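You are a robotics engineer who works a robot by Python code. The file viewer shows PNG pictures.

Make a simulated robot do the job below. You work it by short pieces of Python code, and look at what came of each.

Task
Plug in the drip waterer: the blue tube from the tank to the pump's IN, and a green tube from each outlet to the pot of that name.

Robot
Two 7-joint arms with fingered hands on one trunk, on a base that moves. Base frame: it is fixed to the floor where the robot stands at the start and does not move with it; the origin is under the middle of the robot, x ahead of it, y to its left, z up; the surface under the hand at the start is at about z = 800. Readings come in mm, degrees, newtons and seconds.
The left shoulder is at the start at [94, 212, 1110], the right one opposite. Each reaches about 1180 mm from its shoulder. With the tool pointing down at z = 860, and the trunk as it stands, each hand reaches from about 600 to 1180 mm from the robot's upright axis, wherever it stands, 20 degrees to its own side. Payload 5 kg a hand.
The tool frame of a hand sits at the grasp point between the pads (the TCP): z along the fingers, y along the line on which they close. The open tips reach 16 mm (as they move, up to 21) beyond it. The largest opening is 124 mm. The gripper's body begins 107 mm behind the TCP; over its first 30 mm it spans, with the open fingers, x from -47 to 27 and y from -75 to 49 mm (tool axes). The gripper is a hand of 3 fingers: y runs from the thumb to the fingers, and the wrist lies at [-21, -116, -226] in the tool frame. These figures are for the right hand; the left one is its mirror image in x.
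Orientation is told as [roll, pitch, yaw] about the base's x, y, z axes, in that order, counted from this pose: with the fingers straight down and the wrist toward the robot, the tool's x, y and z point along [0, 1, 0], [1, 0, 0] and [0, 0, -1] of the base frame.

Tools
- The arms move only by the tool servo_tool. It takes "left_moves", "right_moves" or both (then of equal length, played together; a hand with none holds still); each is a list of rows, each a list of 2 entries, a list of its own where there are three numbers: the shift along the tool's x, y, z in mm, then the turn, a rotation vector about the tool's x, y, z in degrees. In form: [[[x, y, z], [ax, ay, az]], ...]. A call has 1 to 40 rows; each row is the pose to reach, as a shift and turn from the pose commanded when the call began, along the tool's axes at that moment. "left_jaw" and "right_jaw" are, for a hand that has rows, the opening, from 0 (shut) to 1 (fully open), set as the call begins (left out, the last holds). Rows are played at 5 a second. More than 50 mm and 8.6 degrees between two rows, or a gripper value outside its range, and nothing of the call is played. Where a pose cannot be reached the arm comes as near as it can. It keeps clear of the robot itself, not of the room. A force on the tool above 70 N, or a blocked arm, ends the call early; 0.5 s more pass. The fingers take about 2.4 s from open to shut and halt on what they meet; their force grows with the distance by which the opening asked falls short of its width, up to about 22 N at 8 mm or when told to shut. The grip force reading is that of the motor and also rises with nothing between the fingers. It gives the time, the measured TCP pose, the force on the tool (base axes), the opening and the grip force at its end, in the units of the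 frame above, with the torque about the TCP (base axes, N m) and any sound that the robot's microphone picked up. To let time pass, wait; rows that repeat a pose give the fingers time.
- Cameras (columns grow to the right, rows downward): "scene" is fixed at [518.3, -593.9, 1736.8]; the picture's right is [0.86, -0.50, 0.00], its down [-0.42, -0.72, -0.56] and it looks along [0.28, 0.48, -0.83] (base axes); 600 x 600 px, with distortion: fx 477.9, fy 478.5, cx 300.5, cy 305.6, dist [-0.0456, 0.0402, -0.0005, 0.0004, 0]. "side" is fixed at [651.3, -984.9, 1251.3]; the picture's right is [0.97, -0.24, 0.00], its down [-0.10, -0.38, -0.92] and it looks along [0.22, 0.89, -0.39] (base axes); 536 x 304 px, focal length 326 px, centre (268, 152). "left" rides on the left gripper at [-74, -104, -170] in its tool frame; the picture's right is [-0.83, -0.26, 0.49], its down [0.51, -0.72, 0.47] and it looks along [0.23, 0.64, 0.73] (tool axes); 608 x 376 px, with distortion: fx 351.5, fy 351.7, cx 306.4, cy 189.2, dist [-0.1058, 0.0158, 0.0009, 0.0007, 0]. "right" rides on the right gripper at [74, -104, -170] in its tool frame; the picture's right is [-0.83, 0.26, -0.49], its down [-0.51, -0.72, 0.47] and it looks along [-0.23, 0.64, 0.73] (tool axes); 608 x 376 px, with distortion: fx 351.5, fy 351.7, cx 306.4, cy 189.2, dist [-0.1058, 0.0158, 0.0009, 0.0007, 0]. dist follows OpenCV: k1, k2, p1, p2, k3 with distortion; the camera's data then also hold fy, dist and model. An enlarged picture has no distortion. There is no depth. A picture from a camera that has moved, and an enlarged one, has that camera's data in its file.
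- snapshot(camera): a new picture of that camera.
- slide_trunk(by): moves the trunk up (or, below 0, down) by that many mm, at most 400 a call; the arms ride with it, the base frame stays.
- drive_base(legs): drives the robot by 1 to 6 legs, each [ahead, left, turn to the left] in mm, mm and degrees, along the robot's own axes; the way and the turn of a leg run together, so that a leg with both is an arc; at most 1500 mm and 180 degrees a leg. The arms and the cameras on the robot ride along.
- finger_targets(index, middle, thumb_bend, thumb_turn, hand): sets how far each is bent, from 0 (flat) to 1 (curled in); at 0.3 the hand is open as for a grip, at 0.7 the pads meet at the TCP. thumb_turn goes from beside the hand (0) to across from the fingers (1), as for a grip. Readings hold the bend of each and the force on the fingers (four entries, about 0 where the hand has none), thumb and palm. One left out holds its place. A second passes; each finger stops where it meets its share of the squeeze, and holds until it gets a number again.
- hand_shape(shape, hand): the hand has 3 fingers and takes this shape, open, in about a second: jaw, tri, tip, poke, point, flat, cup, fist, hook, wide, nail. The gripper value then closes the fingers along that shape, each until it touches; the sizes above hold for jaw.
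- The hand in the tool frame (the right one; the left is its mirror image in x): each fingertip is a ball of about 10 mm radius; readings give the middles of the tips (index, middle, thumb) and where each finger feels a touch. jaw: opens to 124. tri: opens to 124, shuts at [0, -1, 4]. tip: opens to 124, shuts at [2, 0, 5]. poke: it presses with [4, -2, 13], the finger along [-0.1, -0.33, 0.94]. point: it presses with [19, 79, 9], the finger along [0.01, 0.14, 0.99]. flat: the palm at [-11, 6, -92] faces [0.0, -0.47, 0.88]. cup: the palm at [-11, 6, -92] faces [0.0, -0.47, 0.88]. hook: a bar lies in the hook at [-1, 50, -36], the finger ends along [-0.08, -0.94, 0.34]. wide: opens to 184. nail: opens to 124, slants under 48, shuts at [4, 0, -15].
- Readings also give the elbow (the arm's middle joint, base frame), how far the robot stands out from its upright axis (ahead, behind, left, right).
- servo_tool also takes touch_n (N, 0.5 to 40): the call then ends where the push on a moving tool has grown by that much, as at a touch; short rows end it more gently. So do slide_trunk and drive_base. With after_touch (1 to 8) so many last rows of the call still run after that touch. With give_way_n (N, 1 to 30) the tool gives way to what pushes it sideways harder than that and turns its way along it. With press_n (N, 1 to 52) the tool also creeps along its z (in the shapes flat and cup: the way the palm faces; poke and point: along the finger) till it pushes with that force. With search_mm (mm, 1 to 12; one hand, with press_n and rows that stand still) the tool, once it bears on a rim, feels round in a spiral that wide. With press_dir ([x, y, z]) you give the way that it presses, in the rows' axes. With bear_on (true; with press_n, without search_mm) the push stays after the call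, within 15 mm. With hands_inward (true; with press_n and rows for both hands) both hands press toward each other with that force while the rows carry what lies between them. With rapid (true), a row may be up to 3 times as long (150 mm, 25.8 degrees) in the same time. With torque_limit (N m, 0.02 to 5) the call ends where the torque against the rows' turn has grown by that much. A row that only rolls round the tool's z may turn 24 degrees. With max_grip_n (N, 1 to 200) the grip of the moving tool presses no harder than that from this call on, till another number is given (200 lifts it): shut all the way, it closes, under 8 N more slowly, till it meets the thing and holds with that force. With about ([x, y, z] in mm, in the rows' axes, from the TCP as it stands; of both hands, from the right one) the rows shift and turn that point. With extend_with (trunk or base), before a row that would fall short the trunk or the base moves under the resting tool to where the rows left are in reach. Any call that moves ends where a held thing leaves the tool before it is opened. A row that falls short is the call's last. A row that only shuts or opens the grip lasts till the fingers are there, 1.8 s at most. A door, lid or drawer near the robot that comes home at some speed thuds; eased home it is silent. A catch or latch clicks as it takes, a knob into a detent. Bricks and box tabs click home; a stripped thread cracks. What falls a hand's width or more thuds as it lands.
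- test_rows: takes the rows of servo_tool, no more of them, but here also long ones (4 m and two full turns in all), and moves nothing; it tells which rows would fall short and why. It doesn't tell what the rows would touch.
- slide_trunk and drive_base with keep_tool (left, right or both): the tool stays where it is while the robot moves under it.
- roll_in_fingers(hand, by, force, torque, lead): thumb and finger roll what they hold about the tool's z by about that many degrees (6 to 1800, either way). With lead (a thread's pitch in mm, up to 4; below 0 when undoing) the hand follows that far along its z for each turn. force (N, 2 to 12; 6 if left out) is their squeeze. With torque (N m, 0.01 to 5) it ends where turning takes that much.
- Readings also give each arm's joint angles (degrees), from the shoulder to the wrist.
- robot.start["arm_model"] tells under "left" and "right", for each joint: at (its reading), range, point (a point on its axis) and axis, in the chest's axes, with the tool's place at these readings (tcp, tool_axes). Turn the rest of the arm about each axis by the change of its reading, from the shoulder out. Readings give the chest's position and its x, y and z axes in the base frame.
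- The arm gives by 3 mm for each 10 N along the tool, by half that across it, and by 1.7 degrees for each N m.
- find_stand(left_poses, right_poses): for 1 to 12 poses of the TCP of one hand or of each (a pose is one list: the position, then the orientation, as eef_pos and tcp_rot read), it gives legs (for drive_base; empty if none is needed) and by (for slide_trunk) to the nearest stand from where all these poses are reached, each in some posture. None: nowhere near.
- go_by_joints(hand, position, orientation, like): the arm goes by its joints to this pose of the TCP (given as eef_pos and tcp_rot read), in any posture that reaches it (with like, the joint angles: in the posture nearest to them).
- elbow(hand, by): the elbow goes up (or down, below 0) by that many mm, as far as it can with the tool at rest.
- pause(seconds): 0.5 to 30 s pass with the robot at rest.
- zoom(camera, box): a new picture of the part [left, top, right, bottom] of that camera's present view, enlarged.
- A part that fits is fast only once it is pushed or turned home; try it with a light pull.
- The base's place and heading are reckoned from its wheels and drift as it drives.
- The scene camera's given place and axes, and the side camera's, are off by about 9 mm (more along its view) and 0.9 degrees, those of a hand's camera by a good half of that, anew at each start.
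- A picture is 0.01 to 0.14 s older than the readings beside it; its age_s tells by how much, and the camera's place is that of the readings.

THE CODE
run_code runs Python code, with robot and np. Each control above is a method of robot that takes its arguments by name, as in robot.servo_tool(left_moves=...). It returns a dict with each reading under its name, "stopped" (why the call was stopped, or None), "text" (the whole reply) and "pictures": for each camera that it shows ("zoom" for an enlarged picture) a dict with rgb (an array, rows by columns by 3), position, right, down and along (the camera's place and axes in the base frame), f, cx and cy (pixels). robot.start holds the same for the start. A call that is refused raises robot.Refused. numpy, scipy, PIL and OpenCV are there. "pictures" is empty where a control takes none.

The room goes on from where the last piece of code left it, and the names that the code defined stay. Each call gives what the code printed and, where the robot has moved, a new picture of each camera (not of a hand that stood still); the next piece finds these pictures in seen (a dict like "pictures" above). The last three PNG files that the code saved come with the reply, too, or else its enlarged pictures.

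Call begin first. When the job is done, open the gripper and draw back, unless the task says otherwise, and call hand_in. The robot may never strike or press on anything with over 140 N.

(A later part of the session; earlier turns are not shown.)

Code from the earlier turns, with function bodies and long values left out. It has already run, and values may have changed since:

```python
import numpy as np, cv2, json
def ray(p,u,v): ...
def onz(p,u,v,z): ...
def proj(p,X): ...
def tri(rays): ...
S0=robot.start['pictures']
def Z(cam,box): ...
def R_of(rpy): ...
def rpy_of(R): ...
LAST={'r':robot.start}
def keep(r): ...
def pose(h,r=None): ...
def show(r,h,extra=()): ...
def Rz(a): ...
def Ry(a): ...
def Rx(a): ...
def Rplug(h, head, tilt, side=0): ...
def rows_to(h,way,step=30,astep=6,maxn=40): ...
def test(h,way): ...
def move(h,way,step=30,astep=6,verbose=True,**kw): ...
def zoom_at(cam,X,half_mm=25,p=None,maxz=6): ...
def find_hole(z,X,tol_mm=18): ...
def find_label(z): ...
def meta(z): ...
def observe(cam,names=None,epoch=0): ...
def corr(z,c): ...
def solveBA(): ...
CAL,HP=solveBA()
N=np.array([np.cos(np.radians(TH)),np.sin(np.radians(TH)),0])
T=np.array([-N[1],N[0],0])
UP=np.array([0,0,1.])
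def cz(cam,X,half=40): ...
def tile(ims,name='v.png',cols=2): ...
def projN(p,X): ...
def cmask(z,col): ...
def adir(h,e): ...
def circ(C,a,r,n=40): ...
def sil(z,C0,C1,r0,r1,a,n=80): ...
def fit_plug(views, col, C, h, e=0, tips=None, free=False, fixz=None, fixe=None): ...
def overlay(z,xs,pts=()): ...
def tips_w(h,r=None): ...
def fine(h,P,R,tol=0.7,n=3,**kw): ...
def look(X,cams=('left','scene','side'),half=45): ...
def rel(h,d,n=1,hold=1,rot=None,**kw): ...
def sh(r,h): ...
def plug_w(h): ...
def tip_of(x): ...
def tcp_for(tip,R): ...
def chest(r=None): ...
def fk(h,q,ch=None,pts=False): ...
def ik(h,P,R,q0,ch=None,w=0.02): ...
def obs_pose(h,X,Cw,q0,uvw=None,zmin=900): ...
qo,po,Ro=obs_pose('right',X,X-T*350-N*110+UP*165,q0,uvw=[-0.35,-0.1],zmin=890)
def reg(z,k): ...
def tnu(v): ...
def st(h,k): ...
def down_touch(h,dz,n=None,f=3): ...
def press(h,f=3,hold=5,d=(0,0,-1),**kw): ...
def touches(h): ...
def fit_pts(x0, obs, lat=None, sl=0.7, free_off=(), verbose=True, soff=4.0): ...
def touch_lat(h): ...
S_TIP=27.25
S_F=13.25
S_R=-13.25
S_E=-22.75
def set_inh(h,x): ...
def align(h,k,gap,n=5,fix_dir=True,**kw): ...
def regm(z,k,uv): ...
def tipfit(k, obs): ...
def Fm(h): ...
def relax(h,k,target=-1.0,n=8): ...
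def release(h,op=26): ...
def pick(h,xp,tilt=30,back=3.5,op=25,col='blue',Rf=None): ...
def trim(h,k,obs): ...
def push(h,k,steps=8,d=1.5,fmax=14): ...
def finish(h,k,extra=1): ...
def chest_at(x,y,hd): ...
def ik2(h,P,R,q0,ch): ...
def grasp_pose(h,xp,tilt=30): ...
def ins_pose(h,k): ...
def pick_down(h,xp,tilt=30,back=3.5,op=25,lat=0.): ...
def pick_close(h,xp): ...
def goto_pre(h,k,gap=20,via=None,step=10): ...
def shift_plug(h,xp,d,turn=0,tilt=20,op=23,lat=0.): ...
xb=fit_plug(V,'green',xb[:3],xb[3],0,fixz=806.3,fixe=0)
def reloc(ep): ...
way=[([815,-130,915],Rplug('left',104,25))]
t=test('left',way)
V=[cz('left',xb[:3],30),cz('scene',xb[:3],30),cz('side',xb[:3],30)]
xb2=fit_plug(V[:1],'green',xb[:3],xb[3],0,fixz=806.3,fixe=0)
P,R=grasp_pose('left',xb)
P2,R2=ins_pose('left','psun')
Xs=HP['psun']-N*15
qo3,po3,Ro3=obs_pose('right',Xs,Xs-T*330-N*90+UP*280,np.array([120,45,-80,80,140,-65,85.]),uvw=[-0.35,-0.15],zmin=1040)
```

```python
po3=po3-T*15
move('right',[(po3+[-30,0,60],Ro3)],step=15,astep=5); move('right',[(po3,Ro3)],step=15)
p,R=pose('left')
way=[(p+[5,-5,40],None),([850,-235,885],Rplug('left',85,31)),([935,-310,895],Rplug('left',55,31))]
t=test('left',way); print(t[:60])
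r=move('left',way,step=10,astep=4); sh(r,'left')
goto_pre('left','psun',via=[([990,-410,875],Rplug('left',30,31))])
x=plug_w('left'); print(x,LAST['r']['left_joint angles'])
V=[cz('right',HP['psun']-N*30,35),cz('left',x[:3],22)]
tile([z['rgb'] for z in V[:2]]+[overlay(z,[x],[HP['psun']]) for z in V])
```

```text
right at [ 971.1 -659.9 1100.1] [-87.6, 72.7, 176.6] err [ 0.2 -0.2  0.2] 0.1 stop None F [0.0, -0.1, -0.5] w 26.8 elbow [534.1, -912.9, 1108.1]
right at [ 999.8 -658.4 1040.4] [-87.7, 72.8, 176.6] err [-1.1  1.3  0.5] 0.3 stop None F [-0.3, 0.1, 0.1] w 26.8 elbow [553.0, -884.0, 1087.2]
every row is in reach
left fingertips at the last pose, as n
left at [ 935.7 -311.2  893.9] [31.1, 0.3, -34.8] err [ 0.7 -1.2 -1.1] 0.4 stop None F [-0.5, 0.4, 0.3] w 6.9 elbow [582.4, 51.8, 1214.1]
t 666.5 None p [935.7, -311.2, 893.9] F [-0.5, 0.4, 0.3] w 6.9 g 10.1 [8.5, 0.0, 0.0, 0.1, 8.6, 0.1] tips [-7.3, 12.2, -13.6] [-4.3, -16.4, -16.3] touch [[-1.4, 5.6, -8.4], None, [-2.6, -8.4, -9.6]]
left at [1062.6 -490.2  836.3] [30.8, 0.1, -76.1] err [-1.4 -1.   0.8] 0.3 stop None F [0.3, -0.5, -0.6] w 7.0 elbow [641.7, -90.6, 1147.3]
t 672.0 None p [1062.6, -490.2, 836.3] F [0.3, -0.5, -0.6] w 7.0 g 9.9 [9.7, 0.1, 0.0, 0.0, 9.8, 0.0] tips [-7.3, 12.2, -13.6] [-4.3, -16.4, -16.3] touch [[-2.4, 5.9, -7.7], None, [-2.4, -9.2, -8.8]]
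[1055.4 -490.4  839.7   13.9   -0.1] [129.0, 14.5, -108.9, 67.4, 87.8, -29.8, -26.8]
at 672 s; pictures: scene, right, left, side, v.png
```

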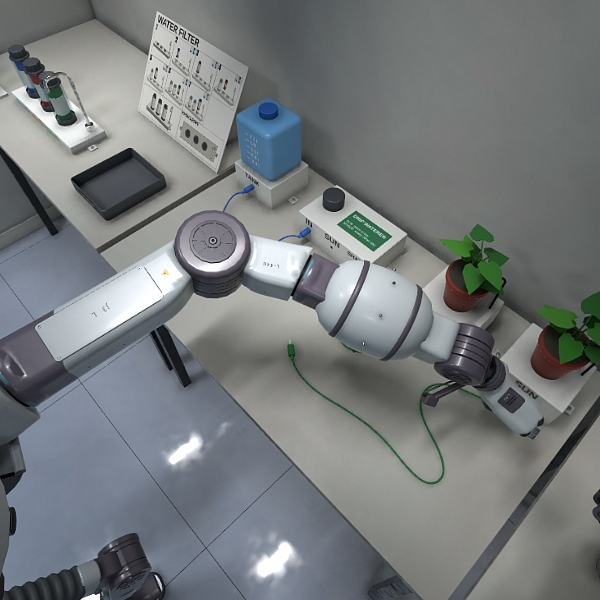

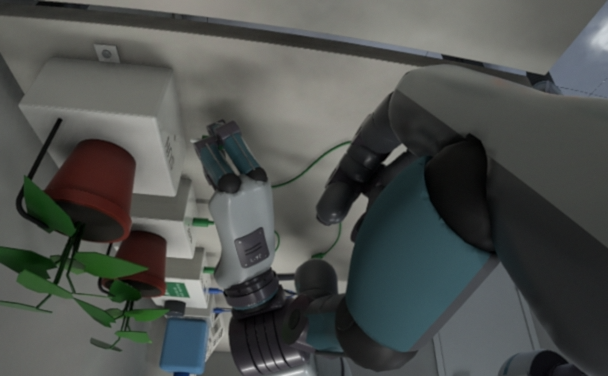

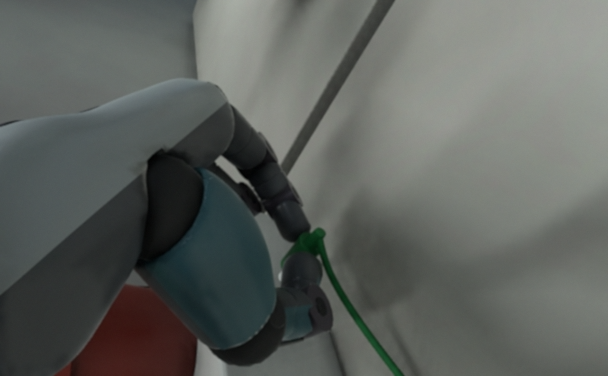

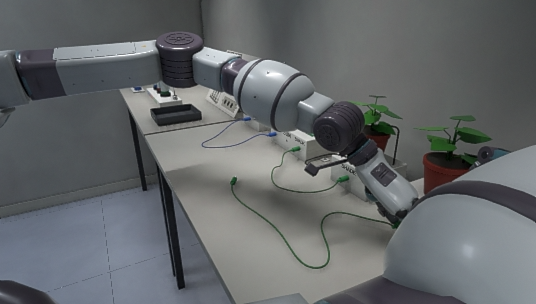

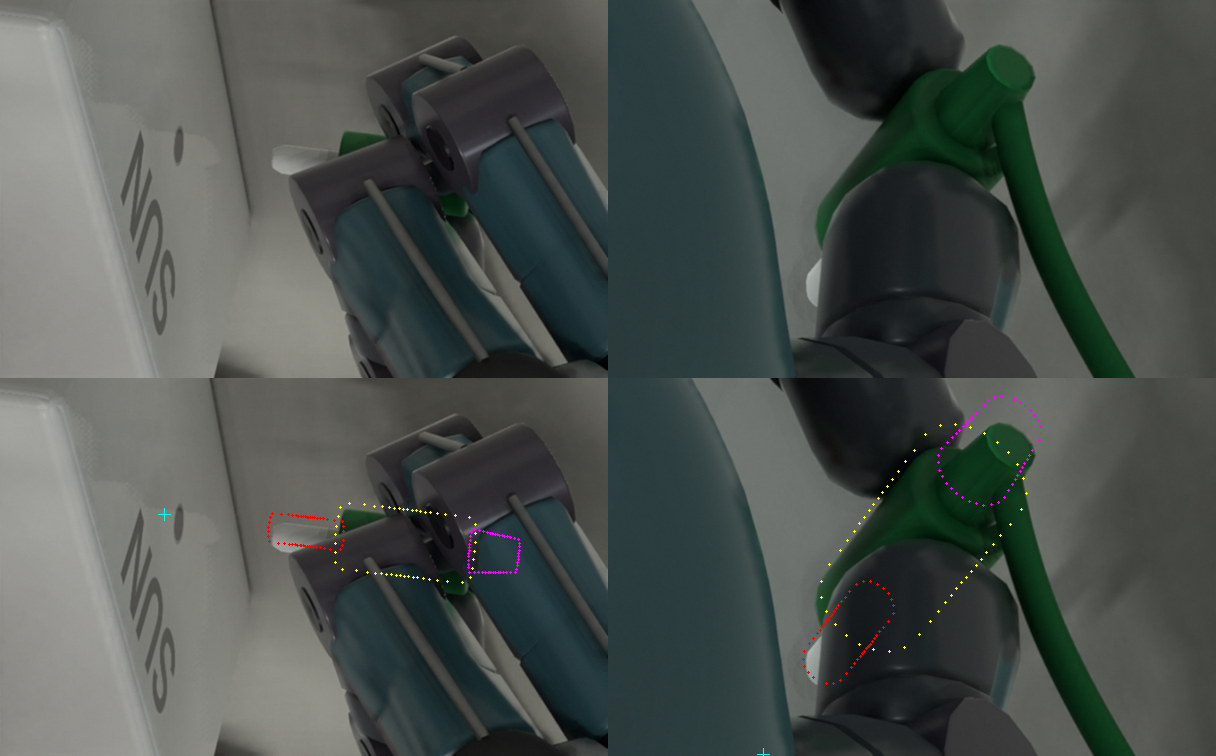

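```python
V[0]=regm(V[0],'psun',(179,146))
xn=fit_pts(x,[(V[0],[(S_TIP,273,159,2),(S_F,340,166,3)]),(V[1],[(S_E,402,67,5),(S_R,352,122,6),(S_TIP,218,285,7)])],lat=touch_lat('left'),free_off=(1,))
set_inh('left',xn); print(tnu(HP['psun']-tip_of(xn)))
align('left','psun',3.5,touch_n=3,fix_dir=False)
x=plug_w('left')
V=[cz('right',HP['psun']-N*15,25),cz('left',HP['psun']-N*8,18)]
tile([z['rgb'] for z in V]+[overlay(z,[x],[HP['psun']]) for z in V])
```

```text
fit [1057.8 -489.6  841.2   10.9   -0.8    1.8    0.4] sd [0.3 0.7 1.  1.3 1.2 1.  0.8] res [-0.5 -0.7  0.7  0.9  0.4  0.1 -0.6  0.3  1.2 -1.  -0.7  0.7 -0.1 -0.4 -0.1  0.3  0.1  0.2]
[19.1  1.9 -1.9]
gap [ 3.7 -2.3  0.6] F [0.3 0.8 0.8] g 9.7 9.8 w 7.0 touch [[-2.5, 6.1, -7.7], None, [-1.4, -9.1, -9.2]]  []
at 673 s; pictures: scene, left, side, v.png
```

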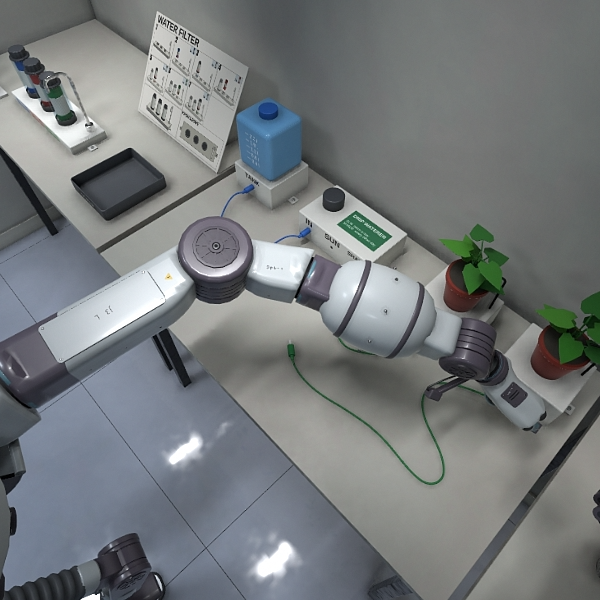

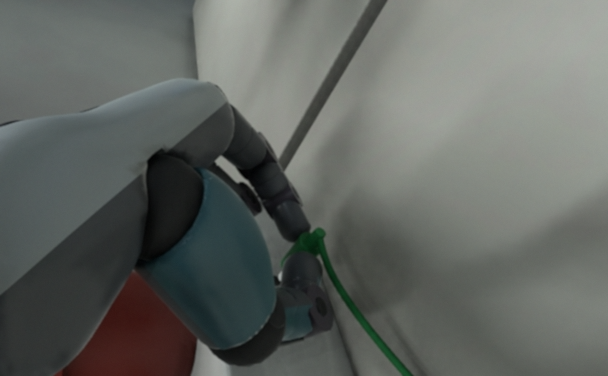

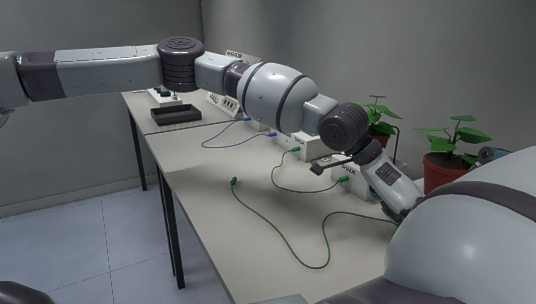

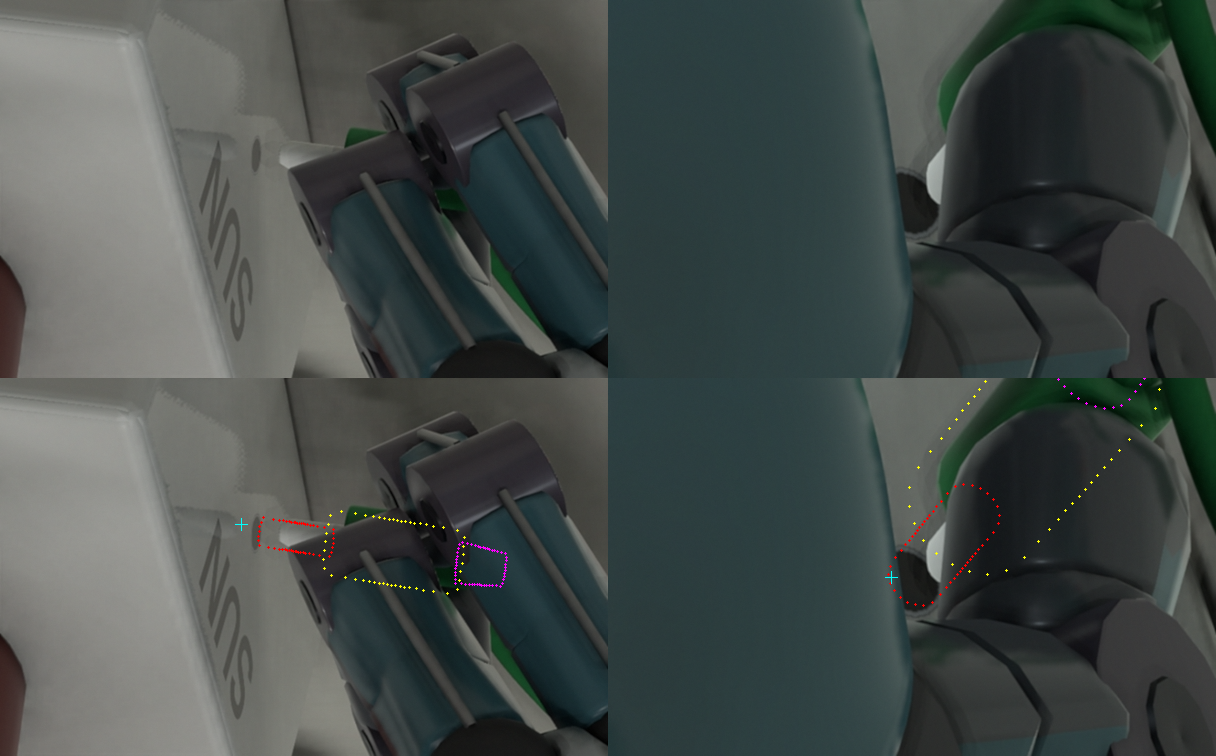

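```python
trim('left','psun',[(V[0],(256,154),(280,156)),(V[1],(303,203),(339,183))])
a=[cz('right',HP['psun']-N*15,25)['rgb'],cz('left',HP['psun']-N*8,18)['rgb']]
s=push('left','psun',5)
if abs(Fm('left')[0])<4.5 and LAST['r']['left_width']>3 and np.linalg.norm(Fm('left')[1:])<4: s=push('left','psun',13)
print(s)
tile(a+[cz('right',HP['psun']-N*15,25)['rgb'],cz('left',HP['psun']-N*15,22)['rgb']])
```

```text
tip->hole [ 4.8 -0.9  1.4] [0.5, 0.5]
gap [ 0.4  0.7 -0.1] F [ 0.1  0.2 -0.4] g 9.7 9.8 w 7.0 touch [[-2.4, 6.3, -8.4], None, [-1.5, -8.3, -9.2]]  []
gap [0.  1.8 1.2] F [ 0.4  0.1 -0.2] g 9.7 9.8 w 7.0 touch [[-1.5, 6.3, -7.8], None, [-1.9, -8.8, -9.2]]  []
gap [-3.1  3.1  0.1] F [ 0.   0.2 -0.5] g 9.7 9.2 w 6.9 touch [[-2.3, 5.6, -7.8], None, [-0.9, -9.8, -8.2]]  []
gap [-4.3  0.1 -1.5] F [-1.7  0.8 -0.2] g 14.1 16.1 w 7.0 touch [[-3.2, 6.0, -7.2], None, [-1.5, -7.8, -8.0]]  []
gap [-4.3  1.8 -0. ] F [-3.   1.1  0.1] g 19.3 20.3 w 5.9 touch [[0.0, 5.7, -7.4], None, [0.5, -9.4, -6.7]]  []
gap [-7.3  1.7  1.1] F [-2.6  0.2 -0.5] g 19.3 19.5 w 5.8 touch [[-0.3, 6.1, -7.6], None, [0.5, -9.5, -7.0]]  []
gap [-7.3  1.1 -0.6] F [-4.2  0.5 -0.2] g 19.3 19.8 w 5.9 touch [[-0.7, 5.8, -7.2], None, [-0.2, -9.0, -6.4]]  []
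gap [-8.6  0.7 -0. ] F [-5.5  1.1 -0.1] g 19.2 20.1 w 5.9 touch [[-1.2, 6.1, -6.8], None, [-0.6, -8.7, -6.5]]  []
gap [-9.1  0.8 -0.2] F [-6.7  0.7 -0.5] g 19.7 20.4 w 6.0 touch [[-0.8, 5.9, -6.5], None, [0.3, -9.4, -6.8]]  []
gap [-10.2   2.1   0.7] F [-8.3  0.3  0. ] g 20.3 20.8 w 6.0 touch [[-0.9, 5.9, -7.3], None, [0.4, -9.0, -5.5]]  []
gap [-9.6  1.5 -0.4] F [-10.4   0.8   0. ] g 20.8 21.5 w 6.3 touch [[-0.4, 6.2, -7.0], None, [-0.9, -9.3, -6.9]]  []
gap [-14.    1.1  -0.9] F [-9.1 -0.1 -0.5] g 21.7 21.2 w 6.3 touch [[0.1, 6.2, -7.3], None, [-0.2, -8.9, -5.8]]  []
gap [-14.9   1.7  -0.5] F [-9.  -1.2 -0.4] g 22.2 21.1 w 6.3 touch [[-0.1, 5.9, -6.8], None, [0.3, -8.7, -5.3]]  ['heard: snap']
True
at 688 s; pictures: scene, left, side, v.png
```

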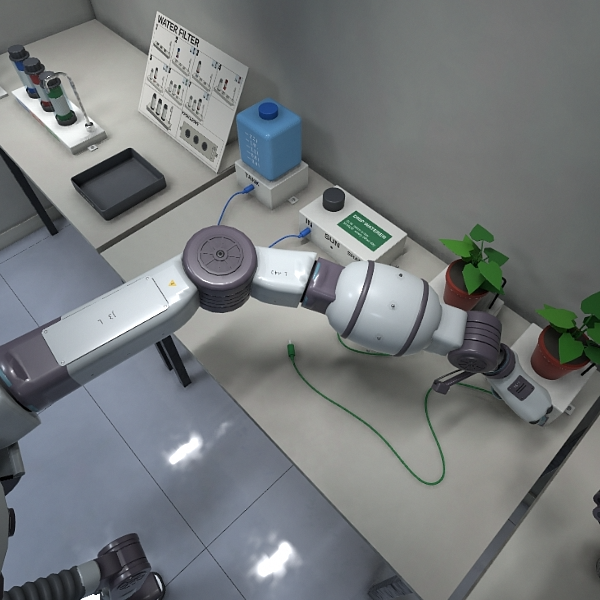

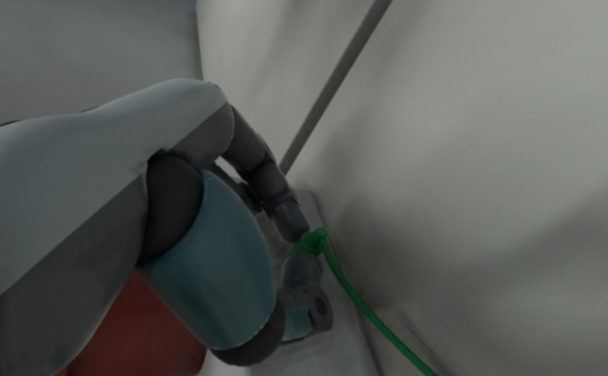

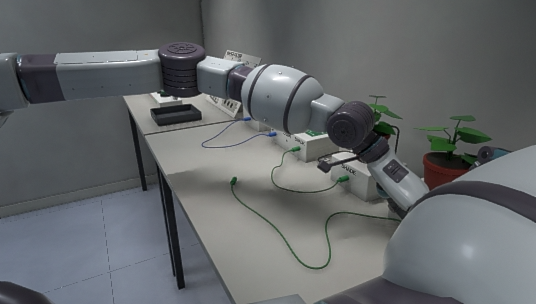

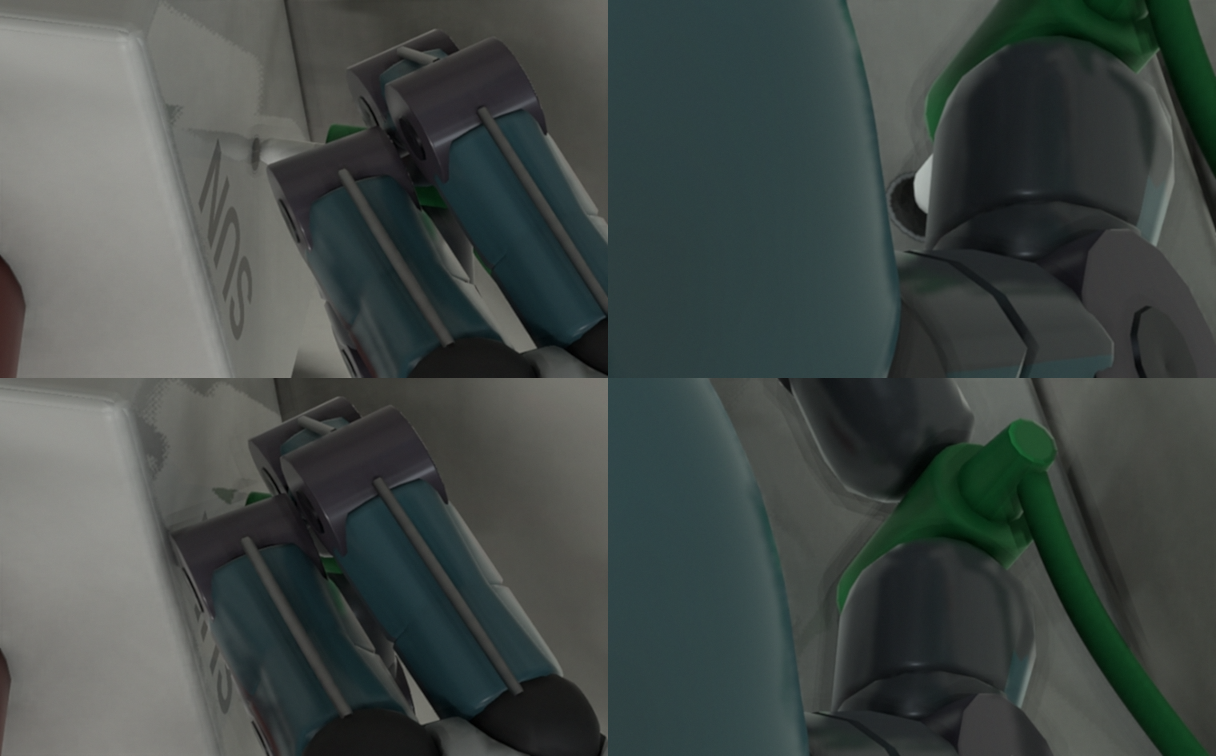

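```python
finish('left','psun',extra=2)
p,R=pose('left')
move('left',[(p-N*50+UP*40,None)],step=12)
v=cz('right',HP['psun']-N*15,25)
way=[([900,-300,960],Rplug('left',45,25)),([775,-105,915],Rplug('left',68,25))]
t=test('left',way); print(t[:100]); move('left',way,step=20)
Ca=onz(corr(S0['scene'],CAL['scene']),291,350,807); print(Ca)
V=[cz('left',Ca,30),cz('scene',Ca,30),cz('side',Ca,30)]
xa2=fit_plug([V[0],V[2]],'green',Ca,68,0,fixz=806.3,fixe=0); print(xa2)
xa3=fit_plug([V[0]],'green',xa2[:3],xa2[3],0,fixz=806.3,fixe=0); print(xa3)
tile([v['rgb']]+[overlay(z,[xa3]) for z in (V[0],V[2])])
```

```text
gap [-15.7   2.   -1. ] F [-8.9  0.2  0.2] g 21.3 21.8 w 6.3 touch [[0.2, 6.4, -6.7], None, [0.1, -9.5, -6.1]]  []
gap [-16.    2.2  -1. ] F [-13.3   0.2   2.1] g 22.5 22.8 w 6.3 touch [[0.4, 5.9, -7.2], None, [0.4, -8.7, -5.8]]  []
gap [-15.8   2.   -1. ] F [-7.8 -1.5  0.3] g 22.1 20.8 w 6.6 touch [[-0.4, 6.0, -7.0], None, [-0.7, -9.2, -6.1]]  []
gap [-15.3   1.7  -0.9] F [-3.4 -1.4  0.7] g 20.8 19.6 w 6.1 touch [[-0.3, 5.7, -6.1], None, [0.1, -8.7, -6.3]]  []
gap [-13.1   0.3   0.6] F [-0.6 -1.   1.4] g 19.5 18.0 w 5.6 touch [[-0.5, 6.0, -6.4], None, [2.7, -9.2, -6.0]]  []
gap [-12.7   0.4   0.9] F [1.3 1.1 1.3] g 18.2 19.6 w 5.5 touch [[-0.2, 5.9, -6.2], None, [2.2, -8.7, -6.6]]  []
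gap [-12.6   0.3   0.9] F [1.9 2.3 1.1] g 18.0 19.8 w 5.5 touch [[-0.3, 6.3, -6.0], None, [2.3, -9.0, -6.2]]  []
gap [-13.6  -0.1   0.4] F [3.  0.7 0.5] g 18.7 18.8 w 5.3 touch [[-0.3, 5.2, -5.7], None, [2.6, -8.2, -6.4]]  []
gap [-13.9  -0.1   0.2] F [ 0.6  0.2 -1.1] g 18.8 18.9 w 5.3 touch [[0.2, 5.3, -6.2], None, [3.4, -9.0, -6.1]]  []
t 699.3 None p [1094.7, -478.8, 835.3] F [-0.1, -0.11, -0.13] w 26.0 g 0.0 [0.1, 0.0, 0.1, 0.0, 0.1, 0.1] tips [-3.8, 23.5, -14.3] [-2.9, -24.2, -15.5] touch None
t 701.1 None p [1078.6, -483.3, 869.1] F [-0.7, -1.3, -0.4] w 26.0 g 0.0 [0.0, 0.0, 0.1, 0.0, 0.0, 0.1] tips [-3.8, 23.5, -14.3] [-2.9, -24.2, -15.5] touch None
left at [1029.  -495.5  908.7] [30.9, 0.0, -76.0] err [-1.1  0.  -0.4] 0 stop None F [0.4, -0.2, 0.2] w 26.0 elbow [634.6, -69.6, 1196.0]
every row is in reach
left fingertips at the last pose, as now bent (base frame): [[794.0, -123.0, 9
left at [ 776.  -104.9  914.5] [25.2, 0.0, -22.1] err [ 1.   0.1 -0.5] 0.2 stop None F [-0.9, -0.1, -0.1] w 26.0 elbow [404.9, 236.0, 1198.4]
[ 753.6 -142.4  807. ]
[ 754.2 -141.9  806.2   67.6   -0.1]
[ 753.8 -141.6  806.3   68.9   -0. ]
at 708 s; pictures: scene, left, side, v.png
```

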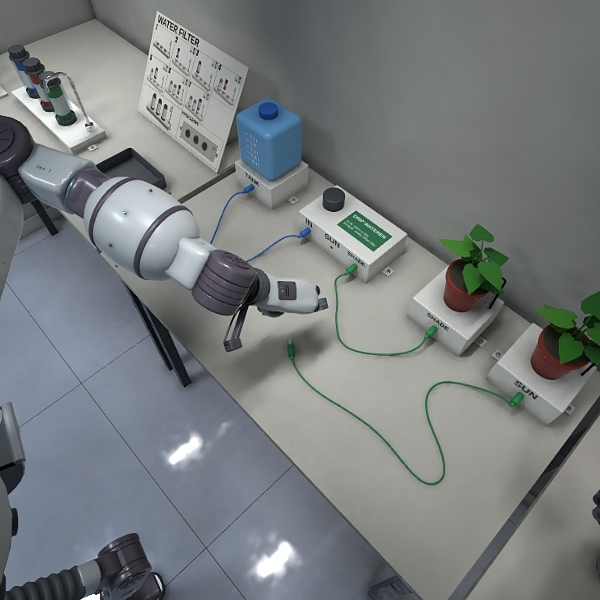

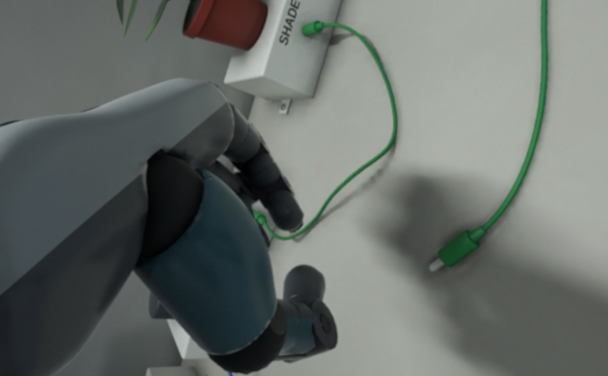

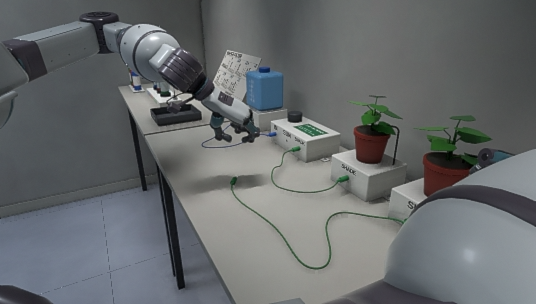

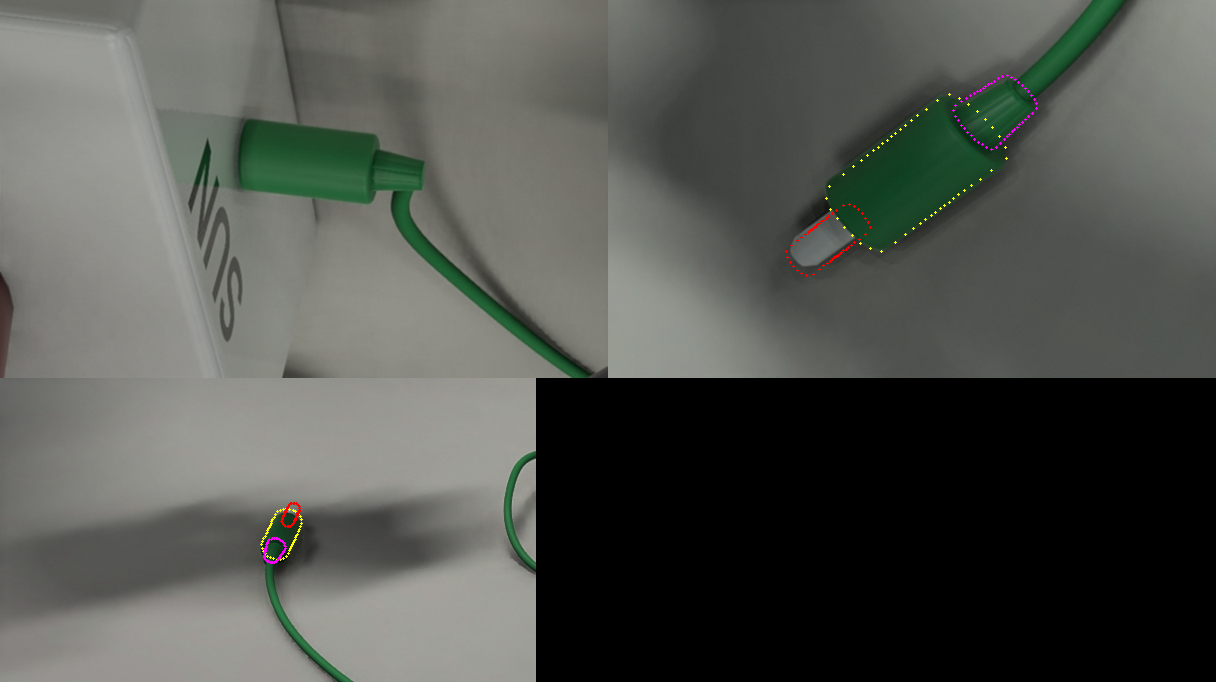

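```python
xa3[3]=68.3
P,R=grasp_pose('left',xa3); P2,R2=ins_pose('left','sun')
t=test('left',[(P+[0,0,60],R),(P,R),(P+[0,0,50],R),([790,-20,860],Rplug('left',45,31)),(P2-N*60,R2),(P2+N*15,R2)]); print(t[:200])
if 'every row' in t:
    pick_down('left',xa3,tilt=31,op=24,back=4.0)
    if pose('left')[0][2]<803.5:
        vv=pick_close('left',xa3)
        p,R=pose('left')
        r=move('left',[(p+[3,10,35],None),([785,-30,860],Rplug('left',55,31))],step=10,astep=4); sh(r,'left')
        goto_pre('left','sun',via=[([850,10,855],Rplug('left',30,31))])
        pro=po+[0,0,30]-T*80
        way=[([950,-600,1100],Ro3),([870,-330,1050],Ro),(pro,Ro)]
        t=test('right',way); print(t[:200])
        if 'every row' in t:
            move('right',way[:2],step=20,astep=5); move('right',way[2:],step=15)
        x=plug_w('left'); print(x,LAST['r']['left_joint angles'])
        V=[cz('right',HP['sun']-N*30,35),cz('left',x[:3],22)]
        tile([z['rgb'] for z in V[:2]]+[overlay(z,[x],[HP['sun']]) for z in V])
```

```text
every row is in reach
left fingertips at the last pose, as now bent (base frame): [[972.0, 22.0, 844.0], [959.0, 47.0, 890.0], [961.0, 68.0, 846.0]]
left at [ 757.2 -134.9  826.3] [31.1, 0.3, -21.6] err [-0.1 -0.4  1.3] 0.3 stop None F [-0.6, 0.6, 0.2] w 24.3 elbow [459.2, 202.3, 1176.9]
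t 715.1 stopped in row 17 (left hand): the force on the tool changed by as much as was asked; the commanded pose now lies on the row's line, as far along as the tool got p [756.7, -134.8, 800.8] F [0.8, -0.3, 0.9] w 25.2 g 0.0 [0.5, 0.0, 0.1, 0.0, 0.1, 0.1] tips [-5.6, 22.1, -15.2] [-3.2, -22.4, -16.0] touch [[-10.3, 17.8, -4.7], None, None]
expected z 800.9999869108794 [[ 772.6 -154.7  810.8]
 [ 731.9 -136.8  813. ]] [[769.1, -151.8, 799.4], None, None]
t 719.0 None p [756.5, -135.3, 801.1] F [0.19, -0.17, 3.2] w 8.7 g 4.5 [7.6, 0.0, 0.1, 0.0, 4.7, 0.0] tips [-7.2, 13.1, -14.3] [-3.0, -16.7, -16.8] touch [[-5.8, 4.8, -7.8], None, [-1.7, -9.2, -10.6]]
t 720.2 None p [757.9, -136.1, 807.9] F [0.0, 0.08, -0.42] w 7.8 g 2.5 [2.4, 0.0, 0.1, 0.1, 2.3, 0.0] tips [-7.2, 13.1, -14.3] [-3.0, -16.7, -16.8] touch [[-5.9, 5.2, -11.9], None, [-4.5, -8.9, -13.4]]
t 721.9 None p [757.9, -136.0, 807.8] F [0.05, 0.06, -0.33] w 8.0 g 5.3 [5.1, 0.0, 0.0, 0.0, 5.0, 0.0] tips [-7.2, 13.1, -14.3] [-2.6, -16.3, -15.6] touch [[-2.9, 4.8, -9.4], None, [-1.1, -9.0, -9.5]]
t 723.6 None p [757.9, -136.0, 807.8] F [-0.12, 0.07, 0.02] w 8.0 g 10.3 [8.4, 0.0, 0.0, 0.1, 8.3, 0.1] tips [-7.2, 13.1, -14.3] [-2.6, -16.3, -15.6] touch [[-1.2, 5.3, -7.5], None, [0.1, -8.9, -9.0]]
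{'c': array([-4.4, -1.5, -6. ]), 'a': array([0.9, 0. , 0.5])}
left at [785.  -30.  859.7] [31.0, 0.1, -34.8] err [ 0.   0.  -0.3] 0.2 stop None F [0.4, 0.5, 0.8] w 7.4 elbow [338.6, 272.1, 1166.5]
t 727.3 None p [785.0, -30.0, 859.7] F [0.4, 0.5, 0.8] w 7.4 g 9.5 [9.2, 0.0, 0.0, 0.0, 9.1, 0.1] tips [-7.0, 13.2, -13.5] [-2.6, -16.3, -15.6] touch [[-2.7, 5.0, -7.6], None, [-0.8, -9.0, -9.4]]
left at [931.9  34.  836.4] [30.9, -0.2, -75.8] err [ 0.3 -0.   0.4] 0.4 stop None F [0.1, -0.2, 0.5] w 6.3 elbow [395.6, 248.0, 1143.5]
t 731.2 None p [931.9, 34.0, 836.4] F [0.1, -0.2, 0.5] w 6.3 g 10.4 [9.1, 0.0, 0.0, 0.0, 9.0, 0.0] tips [-6.1, 12.7, -14.2] [-2.6, -16.3, -15.6] touch [[0.2, 4.5, -7.0], None, [0.1, -8.0, -7.9]]
every row is in reach
right fingertips at the last pose, as now bent (base frame): [[866.0, -166.0, 913.0], [853.0, -214.0, 928.0], [852.0, -176.0, 956.0]]
right at [ 869.8 -329.6 1048.8] [113.0, 70.6, 36.2] err [-0.2  0.4 -1.2] 0.2 stop None F [0.1, 0.3, 0.4] w 26.8 elbow [555.2, -861.8, 1011.3]
right at [ 852.8 -156.2  937.3] [113.2, 70.8, 36.4] err [1.2 0.4 0.8] 0.1 stop None F [1.2, -0.1, 0.7] w 26.8 elbow [592.9, -751.9, 961.9]
[924.9  33.6 839.6  13.9  -0.2] [131.3, 66.1, -110.6, 88.5, 119.8, -33.9, -81.2]
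at 739 s; pictures: scene, right, left, side, v.png
```

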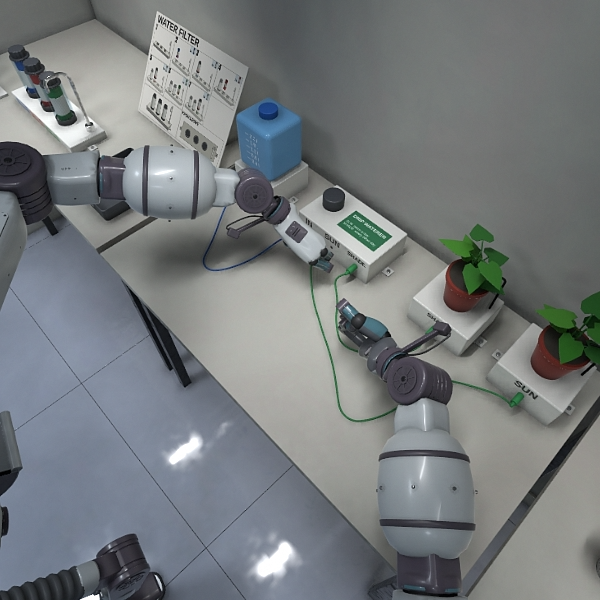

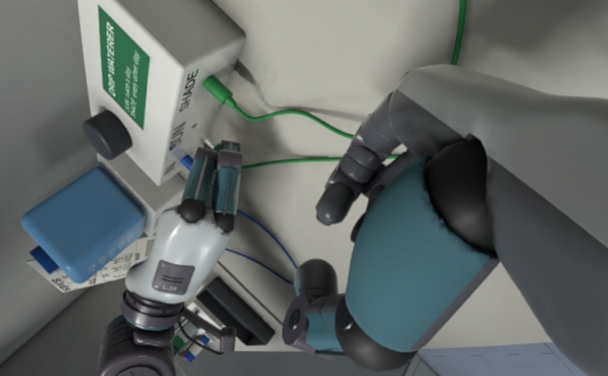

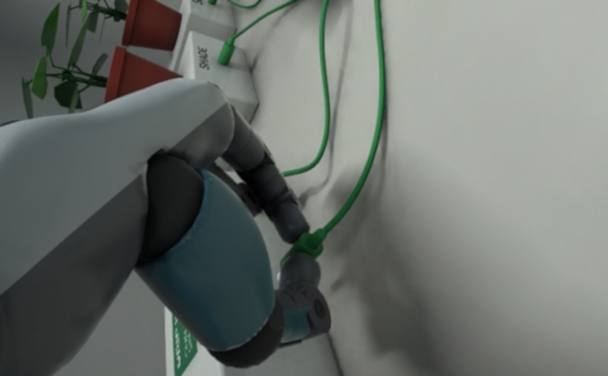

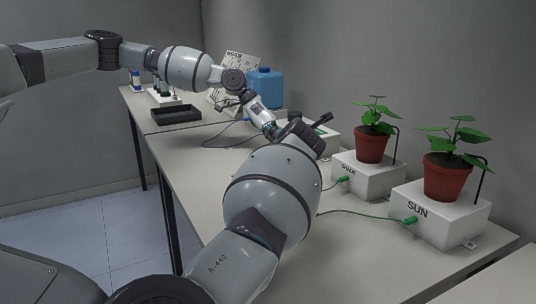

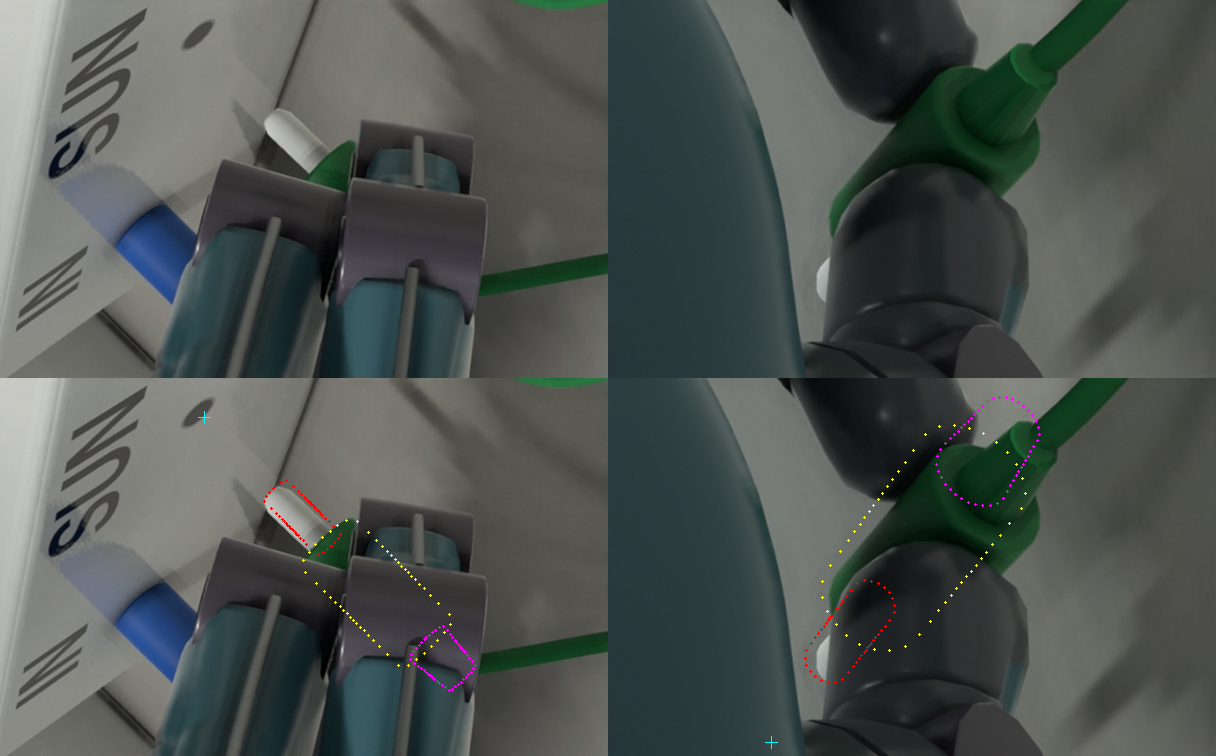

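```python
V[0]=regm(V[0],'sun',(198,35))
xn=fit_pts(x,[(V[0],[(S_TIP,272,115,2),(S_F,325,166,3)]),(V[1],[(S_E,425,65,5),(S_R,378,120,6),(S_TIP,228,280,7)])],lat=touch_lat('left'),free_off=(1,))
set_inh('left',xn); print(tnu(HP['sun']-tip_of(xn)))
align('left','sun',3.5,touch_n=3,fix_dir=True)
x=plug_w('left')
V=[cz('right',HP['sun']-N*15,25),cz('left',HP['sun']-N*8,18)]
tile([z['rgb'] for z in V]+[overlay(z,[x],[HP['sun']]) for z in V])
```

```text
fit [923.5  33.9 840.1  10.    0.8   1.3   1.7] sd [0.3 0.7 0.8 1.3 1.2 0.9 0.8] res [ 0.1 -0.5 -0.2  0.7  0.3  0.4 -0.2  0.4  0.5 -1.1 -0.5  0.5 -0.1 -0.5  0.1 -0.2  0.   0.1]
[21.1  1.5 -1.6]
gap [ 3.4 -2.  -0.2] F [ 0.3 -0.1  0. ] g 9.2 9.0 w 6.3 touch [[-1.1, 5.0, -7.8], None, [0.3, -8.8, -8.0]]  []
at 741 s; pictures: scene, left, side, v.png
```

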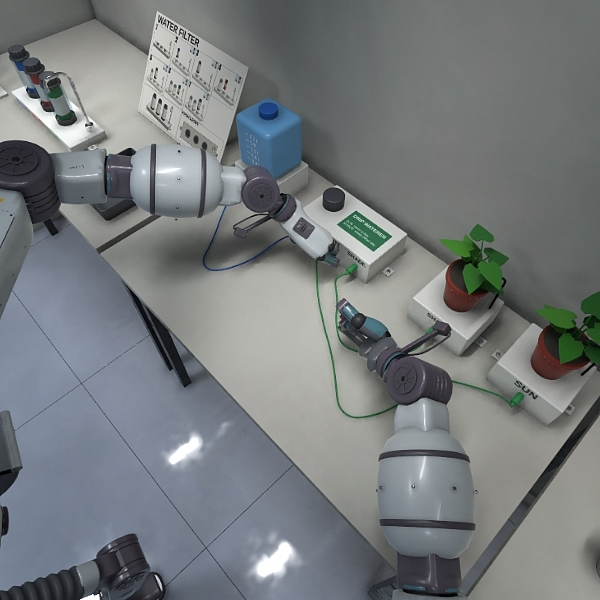

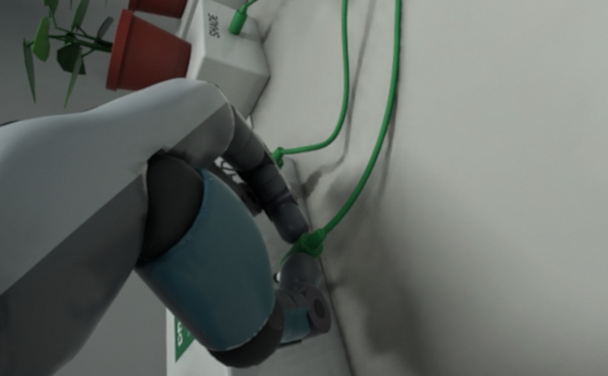

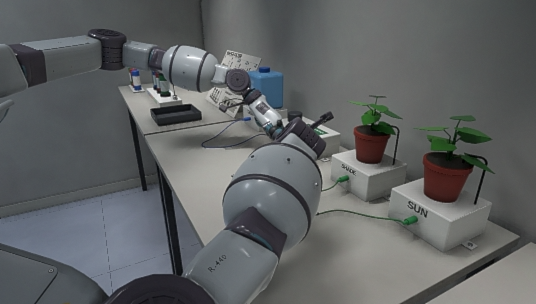

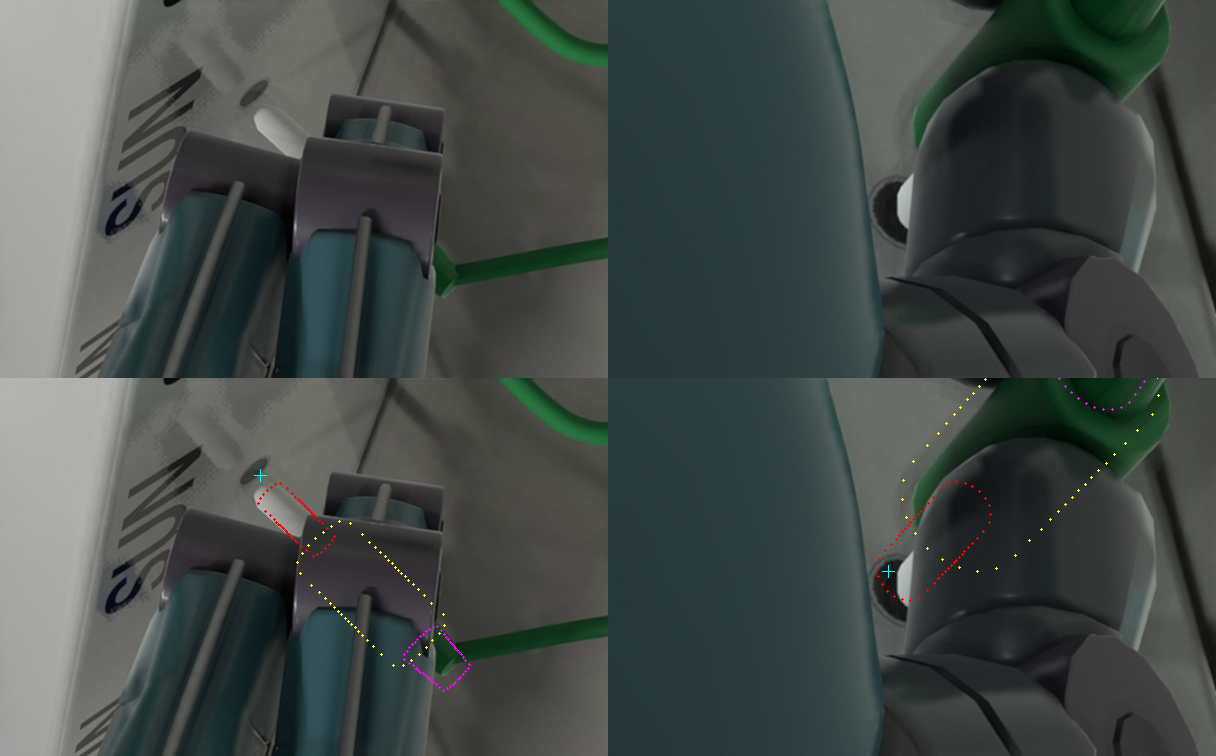

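```python
trim('left','sun',[(V[0],(254,93),(260,115)),(V[1],(292,210),(310,207))])
a=[cz('right',HP['sun']-N*15,25)['rgb'],cz('left',HP['sun']-N*8,18)['rgb']]
s=push('left','sun',5)
if abs(Fm('left')[0])<4.5 and LAST['r']['left_width']>3 and np.linalg.norm(Fm('left')[1:])<4: s=push('left','sun',13)
print(s)
tile(a+[cz('right',HP['sun']-N*15,25)['rgb'],cz('left',HP['sun']-N*15,22)['rgb']])
```

```text
tip->hole [ 3.8 -2.  -0.8] [0.66, 0.66]
gap [2.1 2.1 1.2] F [ 0.2  0.4 -0.5] g 9.1 9.0 w 6.3 touch [[-1.6, 5.1, -6.8], None, [0.4, -8.8, -8.7]]  []
gap [0.7 2.  0.8] F [-0.2 -0.2 -0.4] g 9.0 9.0 w 6.3 touch [[-0.9, 4.8, -7.1], None, [0.9, -8.7, -8.0]]  []
gap [-0.2  1.3 -0.4] F [0.3 0.1 0.1] g 9.1 8.9 w 6.3 touch [[-1.0, 5.7, -6.3], None, [-0.3, -10.0, -8.1]]  []
gap [-2.2 -0.4  1.5] F [-0.7  0.9  0.6] g 8.5 9.4 w 6.3 touch [[-1.1, 4.9, -8.4], None, [1.6, -8.8, -7.0]]  []
gap [-2.4  0.1  1.1] F [-1.8  0.4 -0.1] g 9.5 10.1 w 6.9 touch [[-1.9, 4.8, -7.0], None, [-0.9, -9.3, -7.7]]  []
gap [-5. -1.  0.] F [-3.   0.8 -0.4] g 19.0 19.2 w 6.0 touch [[-1.3, 4.2, -6.8], None, [-1.3, -9.9, -6.9]]  []
gap [-7.2 -0.8 -0.3] F [-2.9  0.8 -0.2] g 20.2 21.1 w 5.9 touch [[0.0, 4.2, -6.6], None, [1.4, -9.1, -7.0]]  []
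gap [-7.6 -0.8 -0.4] F [-3.   0.4 -0.8] g 20.2 21.3 w 5.9 touch [[0.0, 5.0, -7.3], None, [0.9, -10.9, -6.6]]  []
gap [-7.5 -0.3 -1.2] F [-5.1 -0.4 -1. ] g 21.1 21.1 w 5.9 touch [[0.8, 3.8, -6.3], None, [0.7, -10.1, -7.5]]  []
gap [-9.3  0.4 -0.5] F [-7.5  1.5 -0.3] g 20.8 22.1 w 6.0 touch [[0.4, 5.0, -7.2], None, [0.9, -10.5, -7.2]]  []
gap [-11.6  -1.4  -1.5] F [-6.4  2.8  1.8] g 16.5 19.8 w 5.5 touch [[-6.0, 5.0, -8.1], None, [-3.1, -9.5, -7.0]]  []
gap [-12.4   0.1  -1.1] F [-10.3  -0.6   0. ] g 22.6 22.6 w 5.9 touch [[-0.1, 5.3, -5.8], None, [0.2, -10.7, -6.9]]  []
gap [-11.6  -0.1  -0.2] F [-10.6  -1.    0.2] g 22.1 22.0 w 5.9 touch [[-0.2, 4.8, -5.8], None, [-0.4, -10.1, -8.2]]  []
gap [-13.2   0.7  -0.8] F [-11.9   0.6   1.2] g 19.9 21.7 w 6.5 touch [[-0.5, 4.4, -5.7], [24.7, 30.5, -33.0], [-1.9, -10.8, -6.6]]  []
   mid 1.5
gap [-13.5   0.7  -1. ] F [-14.3   1.6   1.1] g 19.4 22.3 w 6.2 touch [[-1.2, 4.4, -5.2], [25.4, 30.5, -31.7], [-1.7, -9.8, -7.1]]  []
   mid 2.2
False
at 758 s; pictures: scene, left, side, v.png
```

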